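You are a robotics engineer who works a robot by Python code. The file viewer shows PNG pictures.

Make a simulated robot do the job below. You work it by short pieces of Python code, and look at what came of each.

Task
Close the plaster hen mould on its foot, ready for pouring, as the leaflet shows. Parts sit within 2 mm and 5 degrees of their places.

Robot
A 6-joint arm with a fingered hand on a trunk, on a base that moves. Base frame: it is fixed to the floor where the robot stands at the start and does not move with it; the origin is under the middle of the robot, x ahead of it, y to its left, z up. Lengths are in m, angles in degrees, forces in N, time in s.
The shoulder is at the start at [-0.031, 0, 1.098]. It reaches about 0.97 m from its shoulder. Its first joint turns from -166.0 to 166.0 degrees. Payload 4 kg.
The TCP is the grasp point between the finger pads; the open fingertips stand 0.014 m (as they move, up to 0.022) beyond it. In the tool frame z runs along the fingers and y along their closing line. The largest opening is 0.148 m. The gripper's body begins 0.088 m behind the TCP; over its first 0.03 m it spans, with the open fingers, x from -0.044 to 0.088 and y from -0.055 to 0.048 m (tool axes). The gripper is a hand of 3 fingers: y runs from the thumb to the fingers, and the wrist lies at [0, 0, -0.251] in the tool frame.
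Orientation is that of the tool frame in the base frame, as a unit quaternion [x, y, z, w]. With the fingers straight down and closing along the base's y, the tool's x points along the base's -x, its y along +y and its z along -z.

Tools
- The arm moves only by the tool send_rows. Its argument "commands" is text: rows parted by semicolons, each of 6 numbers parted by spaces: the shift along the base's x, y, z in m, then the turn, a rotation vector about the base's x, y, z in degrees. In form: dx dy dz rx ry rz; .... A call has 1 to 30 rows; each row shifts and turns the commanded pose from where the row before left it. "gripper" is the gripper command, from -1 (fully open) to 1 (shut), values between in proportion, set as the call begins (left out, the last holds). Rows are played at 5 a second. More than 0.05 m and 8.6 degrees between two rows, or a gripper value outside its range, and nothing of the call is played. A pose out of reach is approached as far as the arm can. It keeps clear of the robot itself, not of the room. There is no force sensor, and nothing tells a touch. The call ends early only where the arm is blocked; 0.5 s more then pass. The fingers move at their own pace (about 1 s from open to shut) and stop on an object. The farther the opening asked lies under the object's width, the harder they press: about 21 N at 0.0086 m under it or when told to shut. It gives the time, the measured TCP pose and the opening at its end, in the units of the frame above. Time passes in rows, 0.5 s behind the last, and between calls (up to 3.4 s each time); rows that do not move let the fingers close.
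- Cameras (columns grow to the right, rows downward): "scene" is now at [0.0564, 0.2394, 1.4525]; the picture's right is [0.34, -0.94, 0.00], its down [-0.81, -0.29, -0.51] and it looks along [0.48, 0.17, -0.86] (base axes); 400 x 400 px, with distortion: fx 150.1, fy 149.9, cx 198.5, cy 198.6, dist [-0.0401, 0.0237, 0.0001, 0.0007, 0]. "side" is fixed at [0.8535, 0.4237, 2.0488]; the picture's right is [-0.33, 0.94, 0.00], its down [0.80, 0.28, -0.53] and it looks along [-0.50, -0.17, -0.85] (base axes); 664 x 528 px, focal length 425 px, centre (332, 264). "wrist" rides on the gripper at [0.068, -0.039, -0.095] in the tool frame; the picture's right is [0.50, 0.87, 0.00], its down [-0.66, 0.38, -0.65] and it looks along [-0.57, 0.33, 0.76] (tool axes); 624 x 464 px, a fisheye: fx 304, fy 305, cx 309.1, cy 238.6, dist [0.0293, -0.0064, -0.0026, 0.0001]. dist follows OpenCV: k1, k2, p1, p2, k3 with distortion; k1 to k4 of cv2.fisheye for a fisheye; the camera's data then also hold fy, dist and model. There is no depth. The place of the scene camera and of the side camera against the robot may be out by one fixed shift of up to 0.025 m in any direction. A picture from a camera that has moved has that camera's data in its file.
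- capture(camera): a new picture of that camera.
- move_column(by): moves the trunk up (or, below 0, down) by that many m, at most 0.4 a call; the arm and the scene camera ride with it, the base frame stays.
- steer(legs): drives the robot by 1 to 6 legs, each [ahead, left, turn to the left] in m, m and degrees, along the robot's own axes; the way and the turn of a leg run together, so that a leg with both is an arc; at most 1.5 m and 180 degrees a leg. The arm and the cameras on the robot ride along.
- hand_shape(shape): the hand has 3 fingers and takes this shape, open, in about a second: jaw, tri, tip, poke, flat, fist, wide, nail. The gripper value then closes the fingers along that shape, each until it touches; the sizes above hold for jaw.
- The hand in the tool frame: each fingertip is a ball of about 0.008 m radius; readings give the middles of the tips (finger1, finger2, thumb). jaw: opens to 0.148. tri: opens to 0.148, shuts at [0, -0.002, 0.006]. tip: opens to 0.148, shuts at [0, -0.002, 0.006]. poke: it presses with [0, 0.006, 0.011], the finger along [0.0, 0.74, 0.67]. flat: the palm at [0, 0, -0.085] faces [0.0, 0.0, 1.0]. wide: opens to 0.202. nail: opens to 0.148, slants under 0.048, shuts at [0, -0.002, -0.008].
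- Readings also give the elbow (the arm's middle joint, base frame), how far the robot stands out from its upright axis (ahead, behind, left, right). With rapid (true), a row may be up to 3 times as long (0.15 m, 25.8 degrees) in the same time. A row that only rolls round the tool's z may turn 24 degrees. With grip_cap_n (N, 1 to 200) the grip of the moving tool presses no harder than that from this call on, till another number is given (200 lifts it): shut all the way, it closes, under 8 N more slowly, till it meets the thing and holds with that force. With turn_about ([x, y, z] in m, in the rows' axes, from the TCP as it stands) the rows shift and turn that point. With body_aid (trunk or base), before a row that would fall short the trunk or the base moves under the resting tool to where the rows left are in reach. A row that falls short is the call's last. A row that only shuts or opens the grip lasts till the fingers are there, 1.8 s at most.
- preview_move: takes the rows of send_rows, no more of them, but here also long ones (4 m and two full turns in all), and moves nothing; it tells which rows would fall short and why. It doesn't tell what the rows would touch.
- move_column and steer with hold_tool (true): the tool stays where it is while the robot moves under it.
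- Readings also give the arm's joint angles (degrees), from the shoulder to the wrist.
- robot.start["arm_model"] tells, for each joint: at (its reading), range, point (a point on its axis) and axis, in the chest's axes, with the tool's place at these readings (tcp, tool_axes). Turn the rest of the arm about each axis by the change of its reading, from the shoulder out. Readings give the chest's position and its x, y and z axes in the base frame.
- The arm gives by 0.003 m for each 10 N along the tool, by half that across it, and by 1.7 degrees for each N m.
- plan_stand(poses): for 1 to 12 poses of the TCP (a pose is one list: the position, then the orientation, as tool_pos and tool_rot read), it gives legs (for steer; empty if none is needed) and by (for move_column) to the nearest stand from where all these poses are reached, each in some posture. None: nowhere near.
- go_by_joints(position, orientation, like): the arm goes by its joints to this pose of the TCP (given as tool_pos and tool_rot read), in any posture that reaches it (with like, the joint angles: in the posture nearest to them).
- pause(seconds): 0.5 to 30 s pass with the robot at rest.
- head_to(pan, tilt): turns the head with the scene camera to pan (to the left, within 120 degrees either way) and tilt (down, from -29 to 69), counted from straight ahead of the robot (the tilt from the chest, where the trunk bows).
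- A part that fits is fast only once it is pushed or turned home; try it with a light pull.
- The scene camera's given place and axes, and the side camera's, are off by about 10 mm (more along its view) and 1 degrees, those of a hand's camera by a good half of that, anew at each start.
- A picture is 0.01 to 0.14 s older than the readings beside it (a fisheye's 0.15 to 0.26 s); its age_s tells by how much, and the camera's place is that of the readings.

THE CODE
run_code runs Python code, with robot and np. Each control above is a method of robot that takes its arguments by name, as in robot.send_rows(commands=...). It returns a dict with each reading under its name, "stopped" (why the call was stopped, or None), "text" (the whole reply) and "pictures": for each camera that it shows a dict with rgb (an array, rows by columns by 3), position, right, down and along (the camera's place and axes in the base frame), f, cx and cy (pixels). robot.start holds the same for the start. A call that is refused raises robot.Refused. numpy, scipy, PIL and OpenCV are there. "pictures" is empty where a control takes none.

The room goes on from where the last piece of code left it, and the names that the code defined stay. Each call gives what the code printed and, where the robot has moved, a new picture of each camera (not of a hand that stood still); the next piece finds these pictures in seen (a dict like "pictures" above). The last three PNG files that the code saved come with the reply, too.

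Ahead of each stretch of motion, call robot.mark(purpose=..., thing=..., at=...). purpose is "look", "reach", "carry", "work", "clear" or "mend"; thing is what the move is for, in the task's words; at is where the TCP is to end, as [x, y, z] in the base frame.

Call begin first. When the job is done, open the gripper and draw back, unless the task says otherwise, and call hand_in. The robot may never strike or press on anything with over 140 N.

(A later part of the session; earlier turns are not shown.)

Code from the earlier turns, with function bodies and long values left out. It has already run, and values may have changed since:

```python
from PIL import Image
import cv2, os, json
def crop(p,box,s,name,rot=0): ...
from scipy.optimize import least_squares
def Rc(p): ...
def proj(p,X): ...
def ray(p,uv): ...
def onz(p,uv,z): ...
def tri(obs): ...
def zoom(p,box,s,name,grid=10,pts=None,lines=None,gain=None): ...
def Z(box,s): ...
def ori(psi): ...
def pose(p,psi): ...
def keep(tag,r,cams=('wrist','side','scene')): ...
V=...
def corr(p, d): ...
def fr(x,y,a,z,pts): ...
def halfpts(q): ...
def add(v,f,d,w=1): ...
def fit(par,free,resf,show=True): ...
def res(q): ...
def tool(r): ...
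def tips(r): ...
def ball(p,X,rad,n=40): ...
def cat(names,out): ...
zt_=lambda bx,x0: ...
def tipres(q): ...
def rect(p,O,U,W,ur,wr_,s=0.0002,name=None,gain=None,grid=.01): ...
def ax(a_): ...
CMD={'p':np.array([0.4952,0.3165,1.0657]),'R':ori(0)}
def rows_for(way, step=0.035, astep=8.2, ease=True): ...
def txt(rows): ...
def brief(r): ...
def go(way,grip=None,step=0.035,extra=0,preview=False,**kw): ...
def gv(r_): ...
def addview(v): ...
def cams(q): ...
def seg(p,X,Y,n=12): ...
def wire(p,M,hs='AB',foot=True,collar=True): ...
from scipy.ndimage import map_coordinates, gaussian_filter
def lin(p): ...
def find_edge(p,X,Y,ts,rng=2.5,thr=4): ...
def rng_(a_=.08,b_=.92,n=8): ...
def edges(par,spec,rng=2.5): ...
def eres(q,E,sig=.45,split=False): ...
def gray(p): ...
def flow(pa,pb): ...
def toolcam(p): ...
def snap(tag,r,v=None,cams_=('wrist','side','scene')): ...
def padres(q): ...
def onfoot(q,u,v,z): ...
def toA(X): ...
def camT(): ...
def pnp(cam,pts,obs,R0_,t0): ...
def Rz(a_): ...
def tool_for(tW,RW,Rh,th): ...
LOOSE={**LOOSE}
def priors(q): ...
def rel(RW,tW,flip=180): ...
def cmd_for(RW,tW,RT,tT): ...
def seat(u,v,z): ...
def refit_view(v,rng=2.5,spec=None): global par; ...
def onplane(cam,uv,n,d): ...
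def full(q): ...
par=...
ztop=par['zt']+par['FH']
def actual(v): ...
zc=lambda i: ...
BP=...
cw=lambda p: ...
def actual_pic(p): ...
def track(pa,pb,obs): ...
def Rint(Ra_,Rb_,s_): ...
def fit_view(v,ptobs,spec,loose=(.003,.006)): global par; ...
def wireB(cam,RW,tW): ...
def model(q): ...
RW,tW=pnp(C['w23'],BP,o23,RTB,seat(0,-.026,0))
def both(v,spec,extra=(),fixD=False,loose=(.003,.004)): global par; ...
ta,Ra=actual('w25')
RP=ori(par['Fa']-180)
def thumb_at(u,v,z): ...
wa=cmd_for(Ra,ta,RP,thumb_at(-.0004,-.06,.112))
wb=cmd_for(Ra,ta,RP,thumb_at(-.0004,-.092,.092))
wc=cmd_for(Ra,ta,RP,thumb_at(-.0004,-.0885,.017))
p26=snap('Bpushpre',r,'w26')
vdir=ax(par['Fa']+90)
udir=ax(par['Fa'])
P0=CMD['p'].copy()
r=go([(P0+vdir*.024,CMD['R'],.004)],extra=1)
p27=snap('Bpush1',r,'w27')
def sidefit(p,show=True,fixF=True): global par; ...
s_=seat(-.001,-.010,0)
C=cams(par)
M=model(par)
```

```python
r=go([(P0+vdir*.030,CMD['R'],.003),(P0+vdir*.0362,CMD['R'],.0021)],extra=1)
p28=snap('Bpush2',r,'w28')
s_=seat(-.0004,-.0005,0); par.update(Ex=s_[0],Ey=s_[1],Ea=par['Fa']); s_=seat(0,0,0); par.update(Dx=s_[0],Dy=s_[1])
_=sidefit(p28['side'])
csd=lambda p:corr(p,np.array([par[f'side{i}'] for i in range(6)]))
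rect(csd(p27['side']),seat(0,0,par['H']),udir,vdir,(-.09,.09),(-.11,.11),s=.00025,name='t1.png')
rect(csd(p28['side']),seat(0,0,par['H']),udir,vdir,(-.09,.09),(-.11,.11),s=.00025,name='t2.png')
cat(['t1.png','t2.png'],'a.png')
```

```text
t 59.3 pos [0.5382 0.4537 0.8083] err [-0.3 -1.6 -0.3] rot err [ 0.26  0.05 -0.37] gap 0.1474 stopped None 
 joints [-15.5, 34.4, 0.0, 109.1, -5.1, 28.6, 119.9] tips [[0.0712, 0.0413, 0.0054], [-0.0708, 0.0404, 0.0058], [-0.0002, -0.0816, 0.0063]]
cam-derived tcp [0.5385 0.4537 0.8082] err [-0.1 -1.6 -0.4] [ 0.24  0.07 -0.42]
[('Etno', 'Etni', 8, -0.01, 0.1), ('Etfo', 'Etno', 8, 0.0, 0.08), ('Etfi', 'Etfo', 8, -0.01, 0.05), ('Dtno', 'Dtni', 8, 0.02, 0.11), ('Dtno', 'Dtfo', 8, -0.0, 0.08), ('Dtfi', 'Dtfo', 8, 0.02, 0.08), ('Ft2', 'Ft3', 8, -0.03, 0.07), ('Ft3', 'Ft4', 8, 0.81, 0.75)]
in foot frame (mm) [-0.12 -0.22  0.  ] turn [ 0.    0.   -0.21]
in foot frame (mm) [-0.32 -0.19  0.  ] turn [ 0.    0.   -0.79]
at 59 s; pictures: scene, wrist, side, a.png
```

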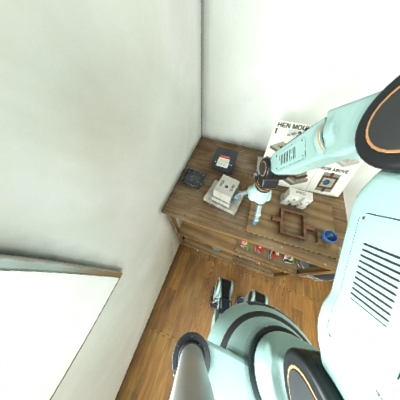

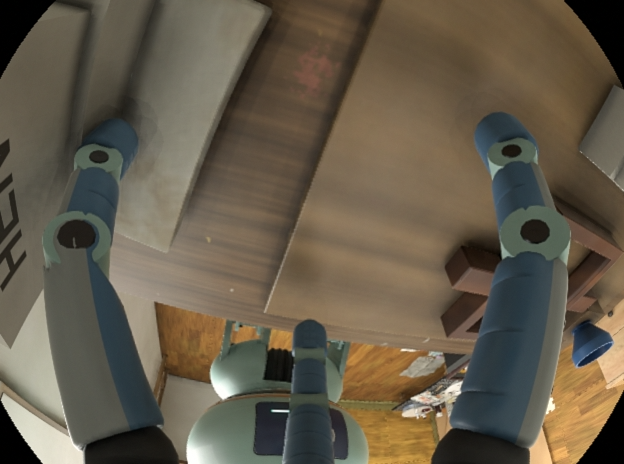

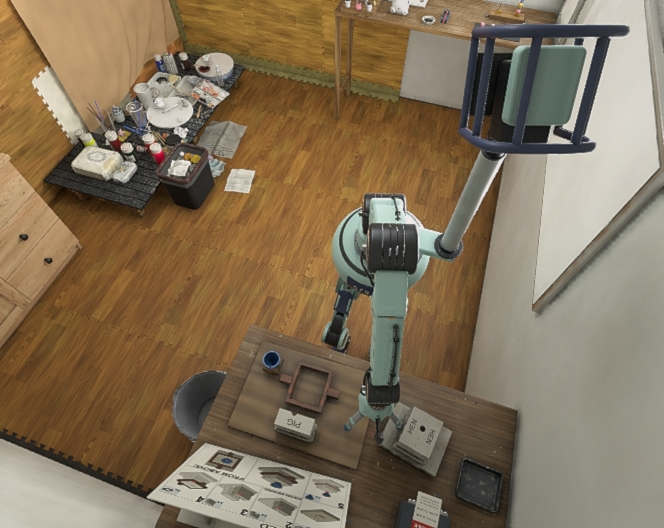

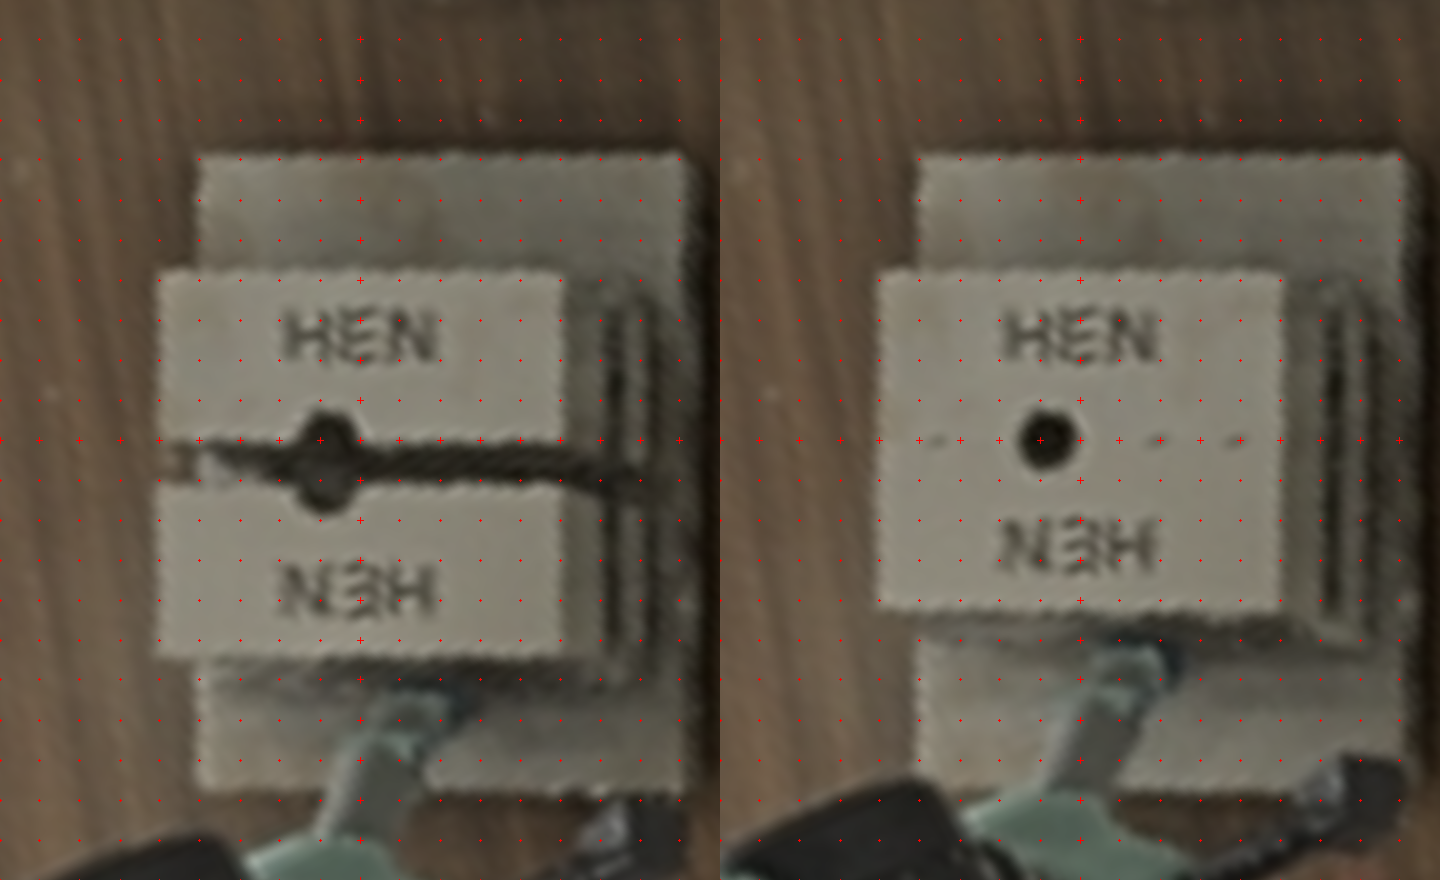

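```python
Pn=CMD['p'].copy()
GC=np.array([par['Cx'],par['Cy'],par['zm']+.0115+.006])+ax(par['Ca'])*(-.001)
psiC=par['Ca']-90
Rn=CMD['R']
robot.mark(purpose='reach',thing='collar',at=GC.tolist())
way=[(Pn-vdir*.012+[0,0,.004],Rn,.013),(Pn-vdir*.05+[0,0,.03],Rint(Rn,ori(psiC),.15),.025),([0.521,0.31,0.868],Rint(Rn,ori(psiC),.65)),(GC+[-.001,.001,.06],psiC)]
r=go(way,extra=2)
p29=snap('Chov',r,'w29')
C=cams(par);M=model(par)
zoom(p29['wrist'],(60,0,560,400),2.4,'b.png',grid=0,lines=wire(C['w29'],M,'',foot=False))
rect(C['w29'],(par['Cx'],par['Cy'],par['zm']+par['CH']),ax(par['Ca']),ax(par['Ca']+90),(-.08,.08),(-.1,.1),s=.00018,name='a.png',gain=(10,170))
```

```text
t 62.7 pos [0.5224 0.2561 0.8432] err [ 0.3  0.2 -1.1] rot err [-0.08 -0.24 -0.1 ] gap 0.1478 stopped None 
 joints [9.1, 27.0, 0.0, 115.8, 2.6, 28.3, -13.3] tips [[0.0712, 0.0413, 0.0054], [-0.0708, 0.0404, 0.0058], [0.0003, -0.0824, 0.0059]]
cam-derived tcp [0.5218 0.2542 0.8428] err [-0.3 -1.8 -1.5] [-0.18 -0.15 -0.08]
at 63 s; pictures: scene, wrist, side, b.png, a.png
```

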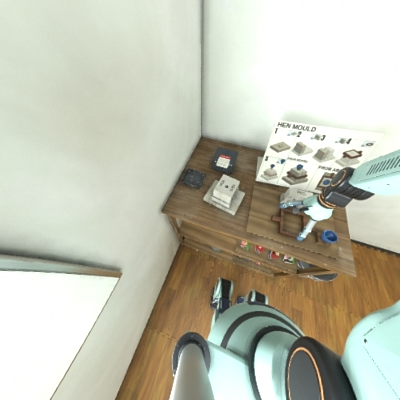

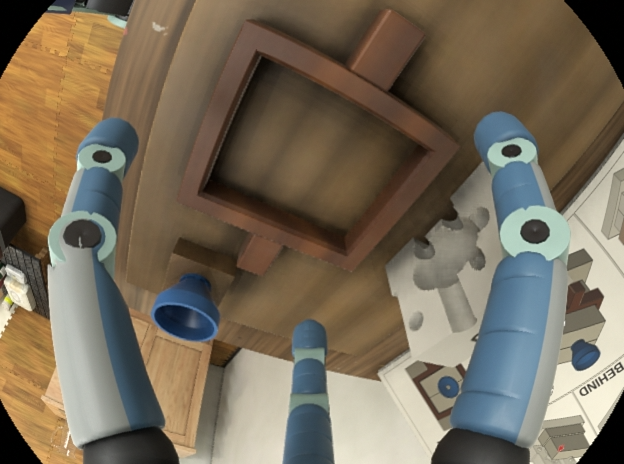

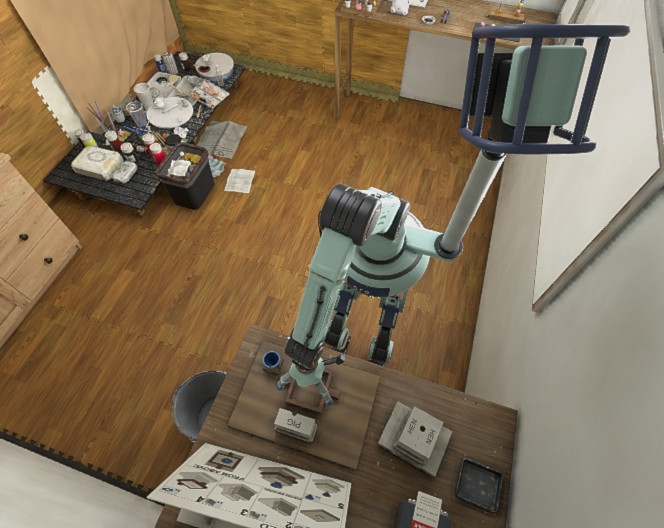

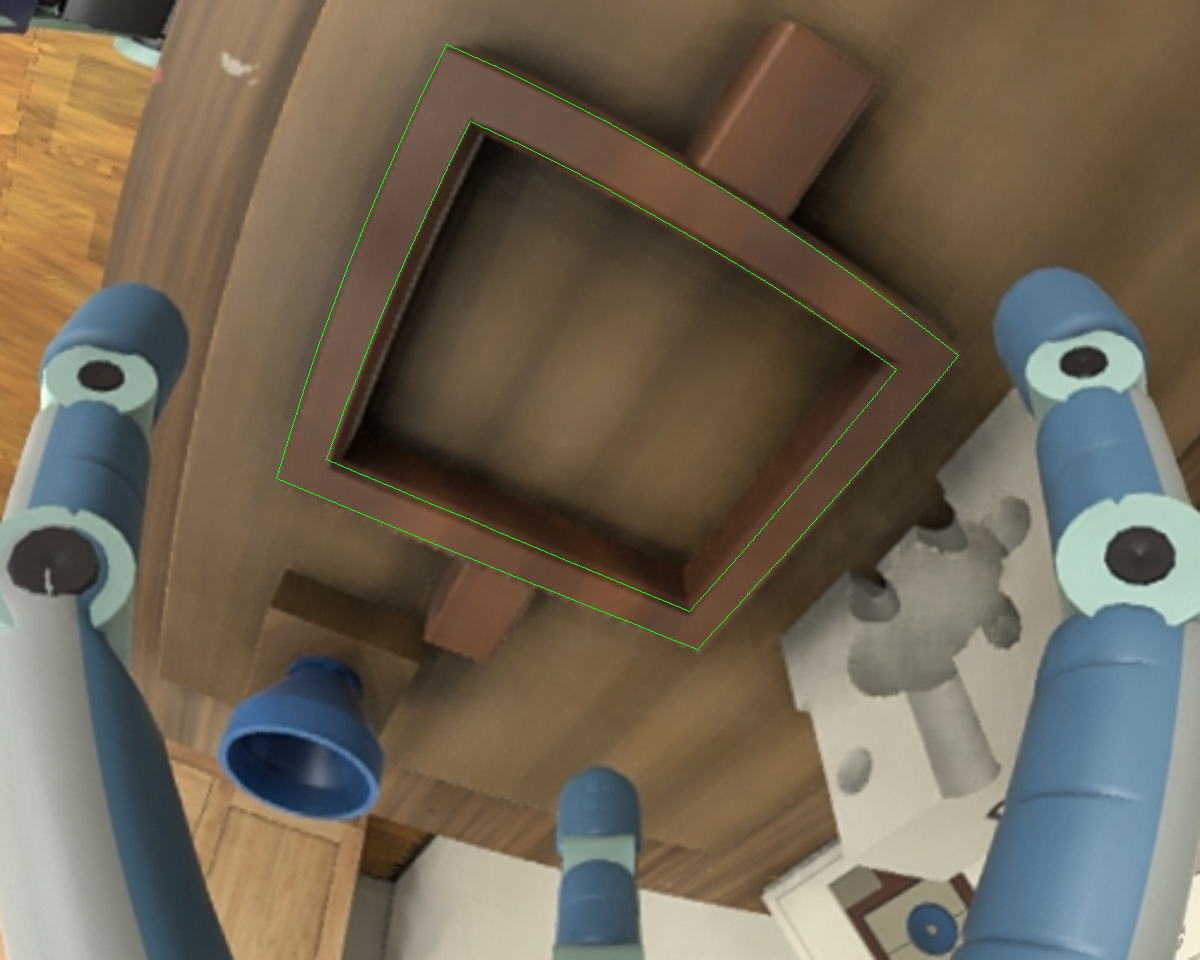

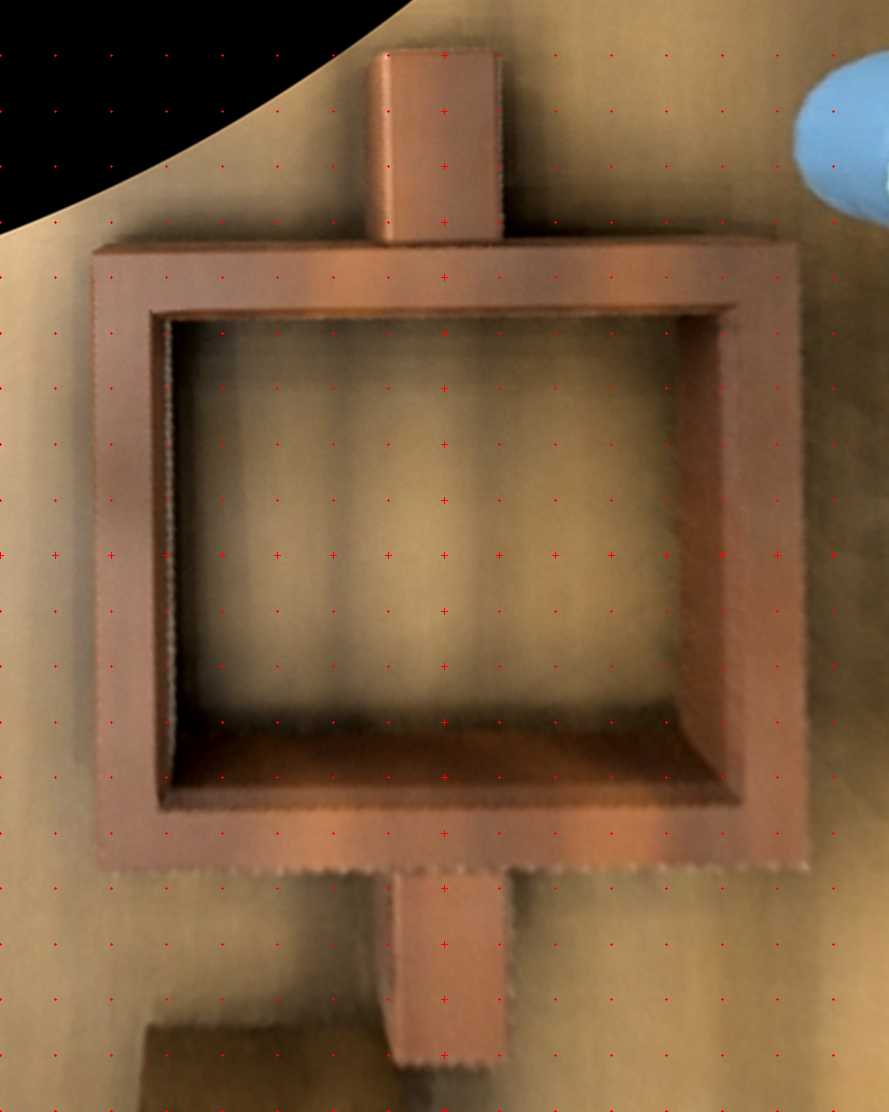

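```python
CSPEC=[('Co1','Co2'),('Co2','Co3',.05,.35),('Co2','Co3',.65,.95),('Co3','Co4'),('Co4','Co1',.05,.35),('Co4','Co1',.65,.95),('Ci1','Ci2'),('Ci2','Ci3'),('Ci3','Ci4'),('Ci4','Ci1')]
sr=lambda x,y:np.array([-.08+x*.00018,.1-y*.00018])
co=[sr(98,869),sr(93,253),sr(799,243),sr(808,868)]; ci=[sr(159,808),sr(150,311),sr(738,304),sr(743,803)]
print(np.mean(co,0),np.mean(ci,0),co[2]-co[1],co[3]-co[0],co[1]-co[0],co[2]-co[3],ci[2]-ci[1],ci[1]-ci[0])
C=cams(par)
cen=fr(par['Cx'],par['Cy'],par['Ca'],0,[np.r_[np.mean(ci,0),0]])[0]
cyaw=par['Ca']+np.degrees(np.mean([np.arctan2(*(ci[2]-ci[1])[::-1]),np.arctan2(*(co[2]-co[1])[::-1]),np.arctan2(*(co[3]-co[0])[::-1]),np.arctan2(*(co[1]-co[0])[::-1])-np.pi/2,np.arctan2(*(co[2]-co[3])[::-1])-np.pi/2]))
print(cen,cyaw)
ta,Ra=actual('w29'); print((ta-CMD['p'])*1000)
rect(C['w29'],(cen[0],cen[1],par['zm']),ax(cyaw),ax(cyaw+90),(-.08,.08),(-.07,.07),s=.00014,name='a.png',gain=(10,140))
```

```text
[ 0.0009 -0.0005] [ 0.0006 -0.0002] [0.1271 0.0018] [0.1278 0.0002] [-0.0009  0.1109] [-0.0016  0.1125] [0.1058 0.0013] [-0.0016  0.0895]
[0.5246 0.2548 0.    ] 2.460141395706133
[-0.3311 -1.7586 -1.499 ]
at 63 s; pictures: a.png
```

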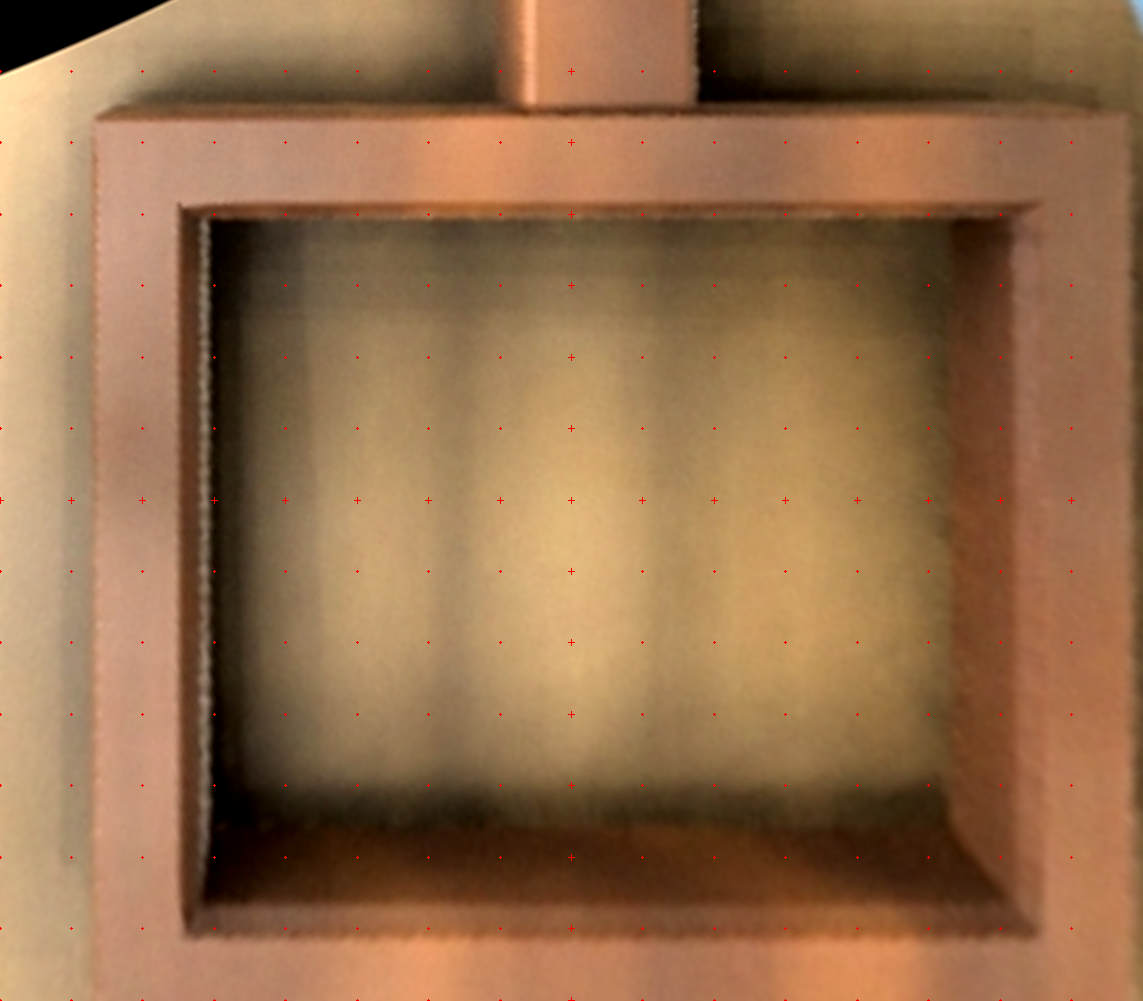

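```python
CP={}
for i in range(4):
    for n,arr in(('o',co),('i',ci)):
        W=fr(par['Cx'],par['Cy'],par['Ca'],0,[np.r_[arr[i],0]])[0]
        CP[f'{n}{i+1}']=np.r_[fr(0,0,-cyaw,0,W-cen)[0][:2],par['CH']]
print(CP)
GC=cen+ax(cyaw)*.002+[0,0,par['zm']+.0118+.006]
tC,RC=cmd_for(Ra,ta,ori(cyaw-90),GC); print(tC)
robot.mark(purpose='reach',thing='collar',at=GC.tolist())
r=go([(tC+[0,0,.028],RC,.016),(tC,RC,.0095)],extra=1)
p30=snap('Cpre',r,None,('wrist',))
r=go([],grip=1,extra=4,grip_cap_n=12)
p31=snap('Cgrip',r,None,('wrist',))
Image.fromarray(np.hstack([p['wrist']['rgb'][0:400,40:580] for p in(p30,p31)])).resize((1944,720),Image.BICUBIC).save('a.png')
```

```text
{'o1': array([-0.0635, -0.0556,  0.0205]), 'i1': array([-0.0524, -0.0447,  0.0205]), 'o2': array([-0.0633,  0.0553,  0.0205]), 'i2': array([-0.0531,  0.0447,  0.0205]), 'o3': array([0.0638, 0.0558, 0.0205]), 'i3': array([0.0527, 0.0449, 0.0205]), 'o4': array([ 0.0643, -0.0567,  0.0205]), 'i4': array([ 0.0527, -0.0449,  0.0205])}
[0.527  0.2567 0.7861]
t 64.1 pos [0.5266 0.2565 0.7849] err [-0.4 -0.2 -1.2] rot err [-0.01 -0.15 -0.27] gap 0.1478 stopped None 
 joints [9.0, 35.2, 0.0, 113.8, 4.2, 22.4, -15.3] tips [[0.0712, 0.0413, 0.0054], [-0.0708, 0.0404, 0.0058], [0.0003, -0.0824, 0.0059]]
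cam-derived tcp [0.5286 0.2552 0.786 ] err [ 1.6 -1.4 -0.1] [ 0.18 -0.14 -0.32]
t 66.1 pos [0.5262 0.2565 0.7854] err [-0.8 -0.2 -0.7] rot err [ 0.15  0.02 -0.27] gap 0.1248 stopped None 
 joints [9.1, 35.2, 0.0, 113.8, 4.4, 22.5, -15.5] tips [[0.0618, 0.0329, 0.0067], [-0.0593, 0.0327, 0.0055], [0.0006, -0.0687, 0.007]]
cam-derived tcp [0.5267 0.2559 0.7853] err [-0.2 -0.8 -0.8] [ 0.17 -0.05 -0.4 ]
at 66 s; pictures: scene, wrist, side, a.png
```

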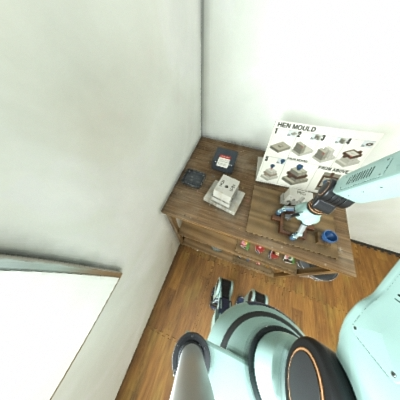

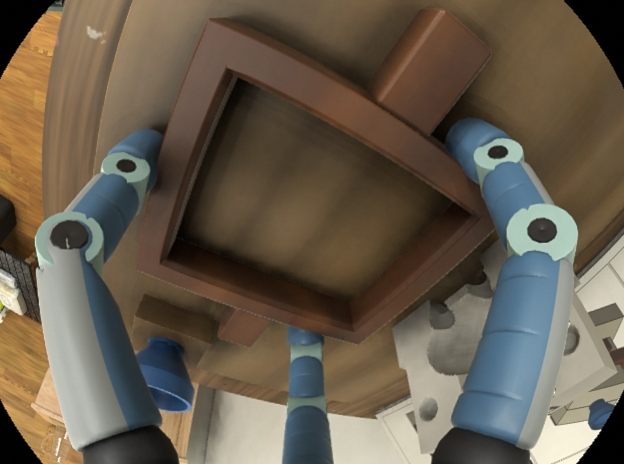

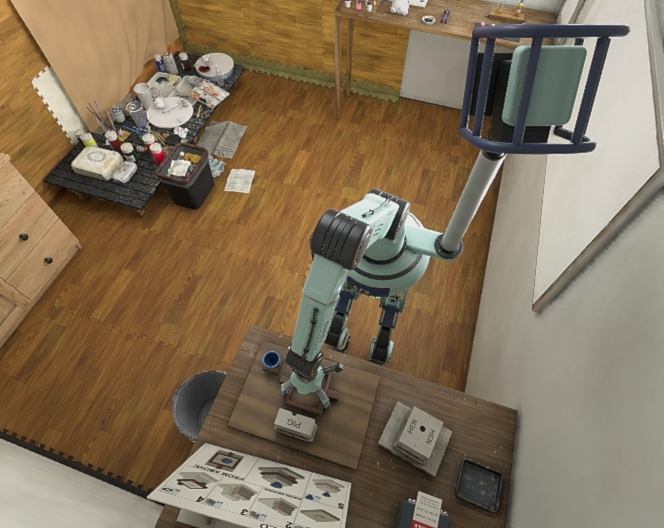

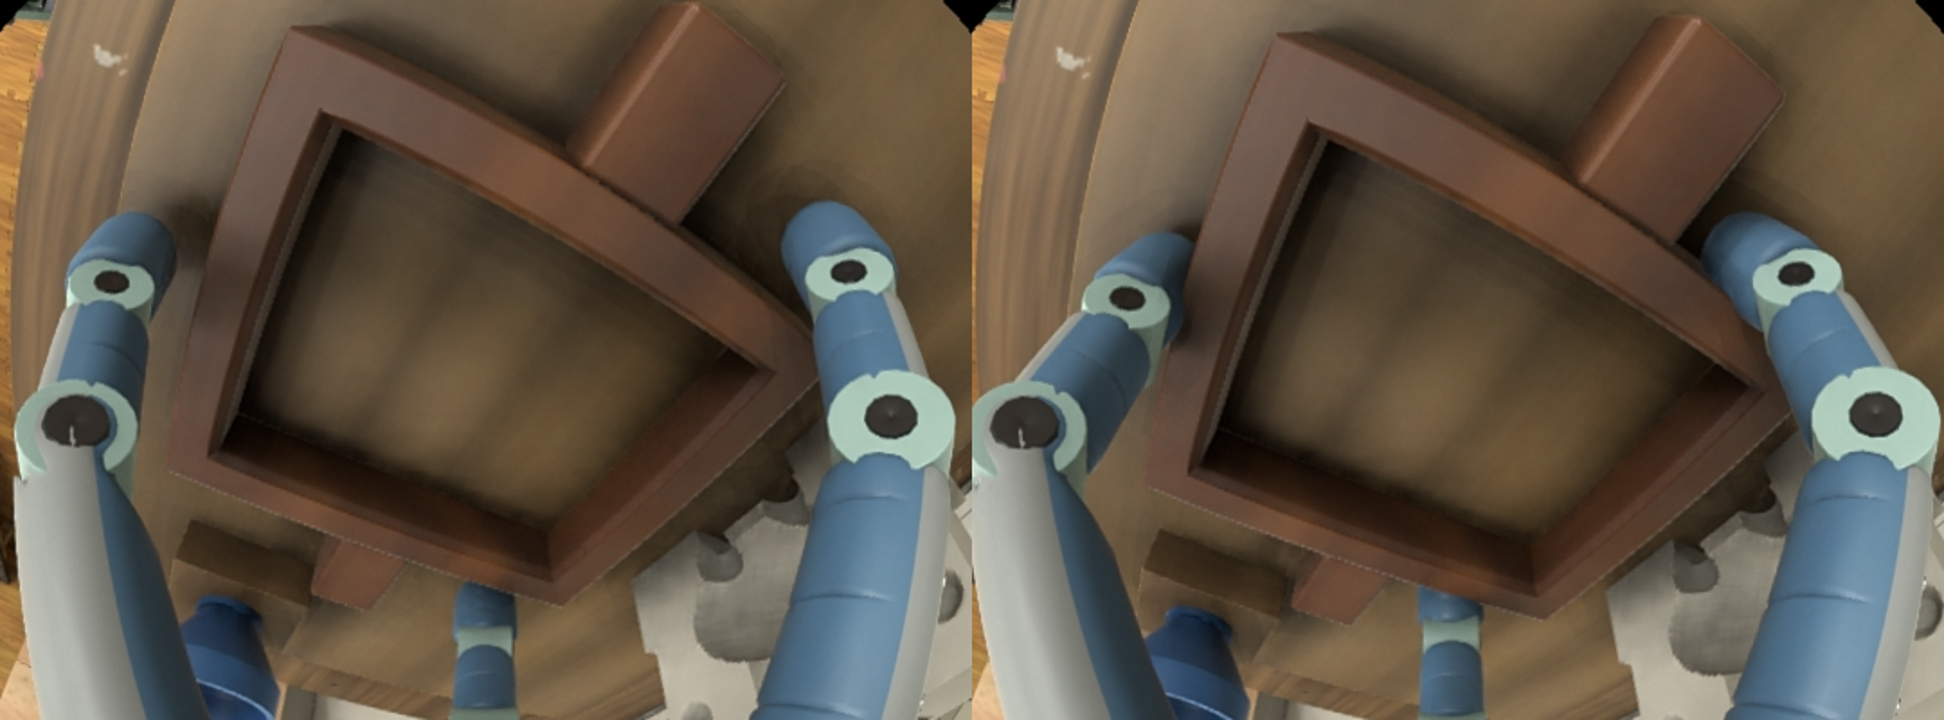

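```python
robot.mark(purpose='carry',thing='collar',at=seat(0,0,.031+.018).tolist())
r=go([(tC+[0,0,.008],CMD['R'],.004),(tC+[0,0,.03],CMD['R'],.011)],extra=2)
p32=snap('Clift',r,None,('wrist',))
zoom(p32['wrist'],(110,0,530,370),3,'a.png',gain=(10,170))
```

```text
t 67.7 pos [0.527  0.2562 0.8147] err [ 0.  -0.5 -1.4] rot err [-0.01 -0.15 -0.27] gap 0.125 stopped None 
 joints [9.1, 31.3, 0.0, 114.3, 3.7, 25.7, -14.8] tips [[0.0612, 0.0344, 0.0076], [-0.0606, 0.0338, 0.0056], [-0.0001, -0.0668, 0.0068]]
cam-derived tcp [0.5284 0.2559 0.8154] err [ 1.4 -0.8 -0.7] [ 0.16 -0.22 -0.27]
at 68 s; pictures: scene, wrist, side, a.png
```

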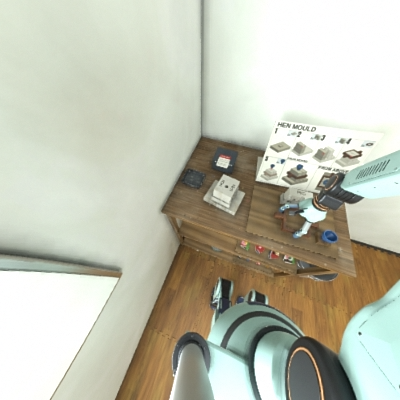

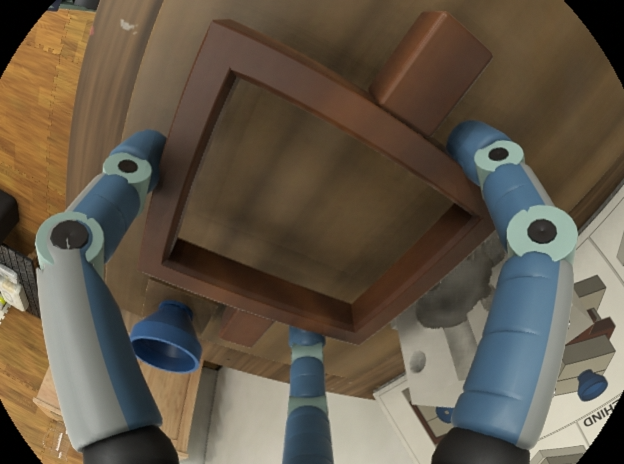

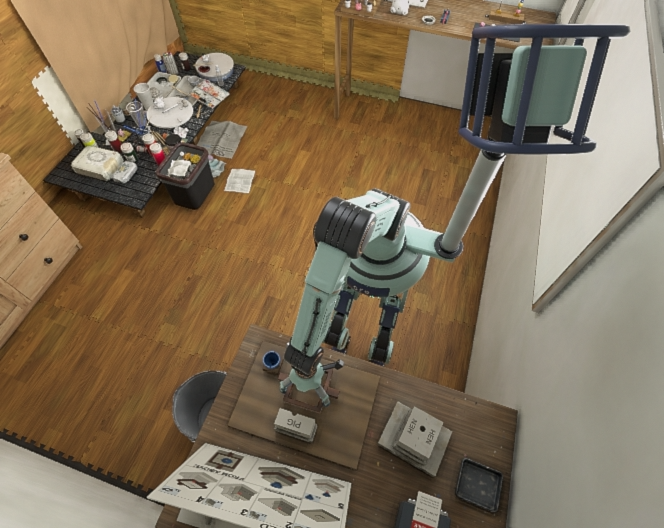

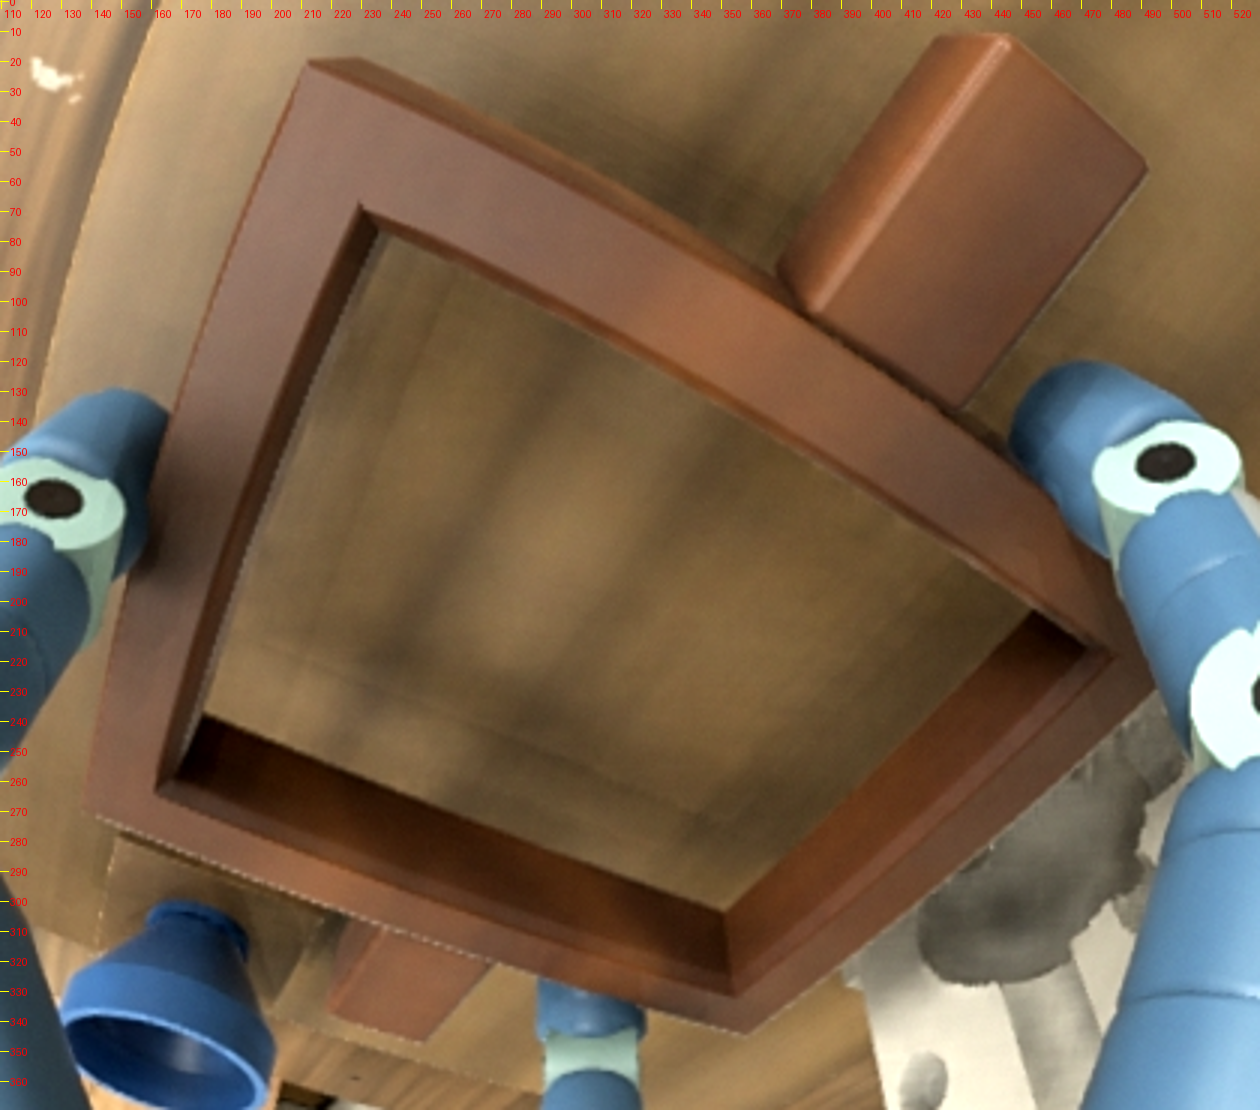

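```python
CP={}
for i,(a_,b_) in enumerate([(-1,-1),(-1,1),(1,1),(1,-1)]):
    CP[f'o{i+1}']=np.array([a_*.0637,b_*.0556,par['CH']]); CP[f'i{i+1}']=np.array([a_*.0527,b_*.0447,par['CH']])
z5=Z((110,0),3)
o32=dict(o1=z5(82,810),o2=z5(307,63),o4=z5(748,1036),i1=z5(153,794),i2=z5(360,200),i3=z5(1116,657),i4=z5(737,999))
RC0=ori(-90).inv()
Rc_,tc_=pnp(camT(),CP,o32,RC0,np.array([0,0,.0178])); print((Rc_*RC0.inv()).as_rotvec(degrees=True),tc_)
mcen=np.array([-.0002,.0002])
RTC=Rz(par['Fa']-.3)
th_,Rh_=tool_for(seat(*mcen,par['H']+.009),RTC,Rc_,tc_); print(th_)
Rs=CMD['R']
way=[([0.526,0.275,0.865],Rint(Rs,Rh_,.15),.027),([0.535,0.36,0.908],Rint(Rs,Rh_,.45),.032),(th_+[-.003,-.025,.015],Rh_,.034),(th_,Rh_,.012)]
r=go(way,extra=2)
p33=snap('Chovm',r,'w33')
zoom(p33['wrist'],(110,0,530,370),3,'a.png',gain=(10,220))
```

```text
pnp rms 0.8017578729743978 sd [0.0001 0.0001 0.0001 0.0018 0.0018 0.0008]
[-0.5744 -0.5971  0.2747] [0.0009 0.0028 0.0171]
[0.5611 0.5858 0.8966]
t 71.0 pos [0.5598 0.5846 0.8952] err [-1.3 -1.2 -1.4] rot err [ 0.1   0.21 -0.41] gap 0.1258 stopped None 
 joints [-28.7, 32.5, 0.0, 93.7, -4.7, 46.4, 42.3] tips [[0.0612, 0.0358, 0.0067], [-0.0612, 0.0342, 0.0054], [-0.0001, -0.0667, 0.0079]]
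cam-derived tcp [0.5618 0.5861 0.8967] err [0.7 0.3 0.1] [-0.08  0.11 -0.34]
at 71 s; pictures: scene, wrist, side, a.png
```

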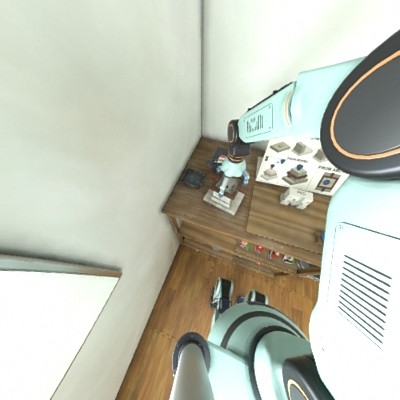

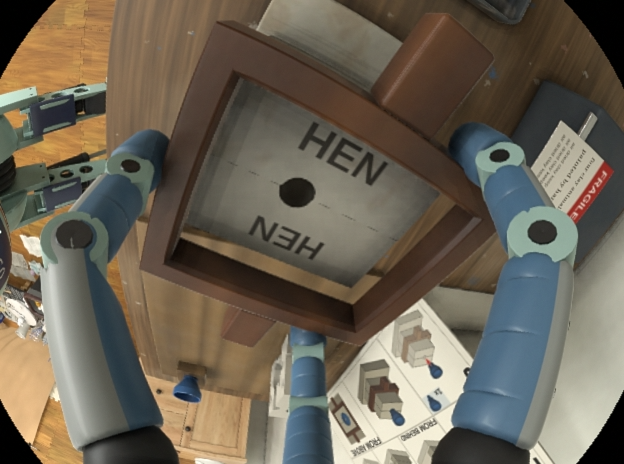

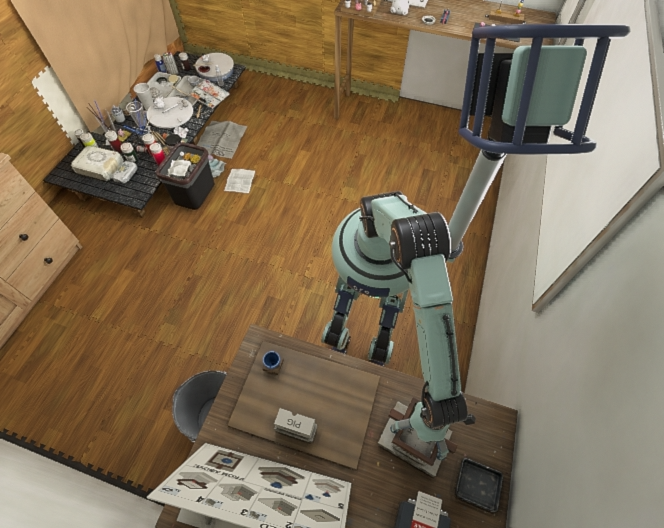

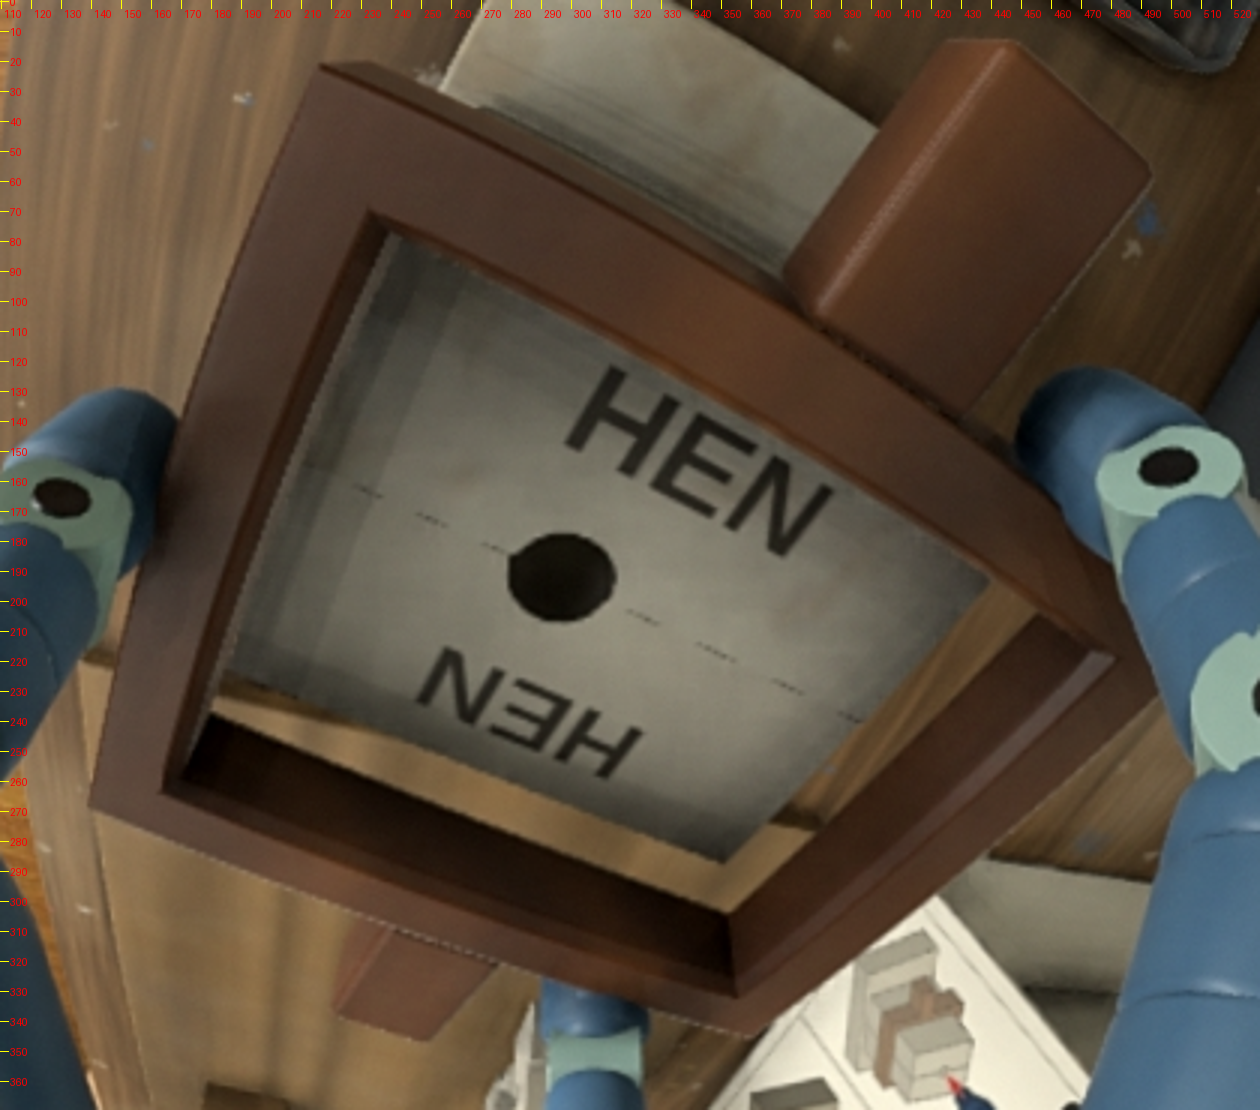

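```python
MP={}
for k in('h1','h2','n1','n2'):
    MP['B'+k]=np.r_[BP[k][:2],par['H']]; MP['A'+k]=np.r_[-BP[k][:2],par['H']]
MP['hole']=np.array([-.0082,0,par['H']]); MP['Btfo']=np.array([.0503,-.0424,par['H']])
om=dict(Ah1=z5(563,445),Ah2=z5(609,365),An1=z5(787,558),An2=z5(834,488),Bh1=z5(644,731),Bh2=z5(609,781),Bn1=z5(444,646),Bn2=z5(414,700),hole=z5(562,578),Btfo=z5(726,864))
oc=dict(o1=z5(89,805),o2=z5(319,66),o4=z5(752,1038),i1=z5(160,792),i2=z5(369,206),i3=z5(1119,659),i4=z5(739,1000))
cam=cw(p33['wrist'])
def pnp_level(cam,pts,obs,yaw0,t0):
    X=np.array([pts[k] for k in obs]); U=np.array([obs[k] for k in obs])
    s_=least_squares(lambda x:(proj(cam,Rz(yaw0+np.degrees(x[3])).apply(X)+t0+x[:3])-U).ravel(),np.zeros(4),x_scale=.01)
    print('level pnp rms',np.sqrt(np.mean(s_.fun**2))); return Rz(yaw0+np.degrees(s_.x[3])),t0+s_.x[:3]
RM,tM=pnp(cam,MP,om,RTC,seat(0,0,0)); rel(RM,tM,0)
RM,tM=pnp_level(cam,MP,om,par['Fa'],seat(0,0,0)); rel(RM,tM,0)
RW,tW=pnp(cam,CP,oc,RTC,seat(0,0,.095)); rel(RW,tW,0)
print('collar in mould frame',RM.inv().apply(tW-tM)*1000,(RM.inv()*RW).as_rotvec(degrees=True))
# see where the inner wall of the collar lies, at its lower edge
for nm,uv in dict(c1=z5(210,711),c4=z5(730,913),c3=z5(1037,614),u1=z5(181,779),u4=z5(734,975),u3=z5(1090,650),u2=z5(390,230)).items():
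    print(nm,[np.round(RW.inv().apply(onz(cam,uv,tW[2]+h)[0]-tW)*1000,1) for h in((0,.002,.004) if nm[0]=='c' else (.0185,.0175,.0165))])
```

```text
pnp rms 0.4848898714440735 sd [0.0004 0.0004 0.0003 0.004  0.0042 0.0016]
in foot frame (mm) [0.67 1.32 1.1 ] turn [-0.15 -0.36  0.52]
level pnp rms 0.4993739572345081
in foot frame (mm) [0.06 1.66 1.35] turn [0.   0.   0.49]
pnp rms 0.5792119082098883 sd [0.0001 0.0001 0.0001 0.002  0.0017 0.0008]
in foot frame (mm) [ 1.49  0.41 94.93] turn [-0.08 -0.49 -0.65]
collar in mould frame [ 1.4136 -1.2588 93.5801] [-0.0856 -0.4936 -1.1432]
c1 [array([-51.2, -45.3,   0.4]), array([-51. , -43.2,   2.4]), array([-50.8, -41.2,   4.4])]
c4 [array([ 53.4, -45.5,  -0.5]), array([ 51.7, -43.5,   1.5]), array([ 50. , -41.5,   3.5])]
c3 [array([54.3, 37.5, -0.4]), array([52.6, 38. ,  1.6]), array([50.9, 38.5,  3.6])]
u1 [array([-50.4, -42.4,  18.9]), array([-50.5, -43.6,  17.9]), array([-50.6, -44.8,  16.9])]
u4 [array([ 49.3, -41.4,  18. ]), array([ 50.3, -42.6,  17. ]), array([ 51.3, -43.8,  16. ])]
u3 [array([50. , 42.6, 18.1]), array([51. , 42.3, 17.1]), array([52. , 42.1, 16.1])]
u2 [array([-50.4,  43.2,  19. ]), array([-50.5,  43. ,  18. ]), array([-50.6,  42.7,  17. ])]
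at 71 s; pictures: none, as the robot has not moved
```

```python
wa=cmd_for(RW,tW,RM,tM+[0,0,par['H']+.001])
robot.mark(purpose='carry',thing='collar',at=(wa[0]-[0,0,.056]).tolist())
r=go([(*wa,.003)],extra=2)
p34=snap('Chovm2',r,None,('wrist',))
def trk(pa,pb,obs,win=15):
    ga,gb=gray(pa).astype(float),gray(pb).astype(float); f=lambda g:np.clip((np.log(g+8)-gaussian_filter(np.log(g+8),12))*130+128,0,255).astype(np.uint8)
    f0=np.array([obs[k] for k in obs],np.float32)[:,None]; f1,st,er=cv2.calcOpticalFlowPyrLK(f(ga),f(gb),f0,None,winSize=(win,win),maxLevel=2)
    return {k:tuple(map(float,f1[i,0])) for i,k in enumerate(obs)}
om2=trk(p33['wrist'],p34['wrist'],om); oc2=trk(p33['wrist'],p34['wrist'],oc,11)
zoom(p34['wrist'],(110,0,530,370),3,'a.png',gain=(10,220),pts=list(om2.values())+list(oc2.values()))
om2.pop('Btfo')
cam=cw(p34['wrist'])
RM,tM=pnp_level(cam,MP,om2,par['Fa'],seat(0,0,0)); rel(RM,tM,0)
RW,tW=pnp(cam,CP,oc2,RTC,seat(0,0,.095))
print('collar in mould frame',RM.inv().apply(tW-tM)*1000,(RM.inv()*RW).as_rotvec(degrees=True))
```

```text
t 72.1 pos [0.5592 0.5861 0.8887] err [-0.8 -1.  -1.8] rot err [-0.35  0.24 -0.49] gap 0.1259 stopped None 
 joints [-28.7, 33.4, 0.0, 93.2, -4.6, 46.4, 41.3] tips [[0.0612, 0.0358, 0.0067], [-0.0612, 0.0347, 0.0071], [-0.0001, -0.0667, 0.0079]]
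cam-derived tcp [0.5604 0.5853 0.8898] err [ 0.3 -1.8 -0.8] [-0.37  0.17 -0.47]
level pnp rms 5.0112406585781635
in foot frame (mm) [-0.46 -1.95 -2.55] turn [0.   0.   3.67]
pnp rms 1.0279271709004334 sd [0.0001 0.0001 0.0001 0.002  0.0017 0.0008]
collar in mould frame [ 0.696   1.5138 90.6384] [-0.0805  0.2879 -3.2292]
at 72 s; pictures: scene, wrist, side, a.png
```

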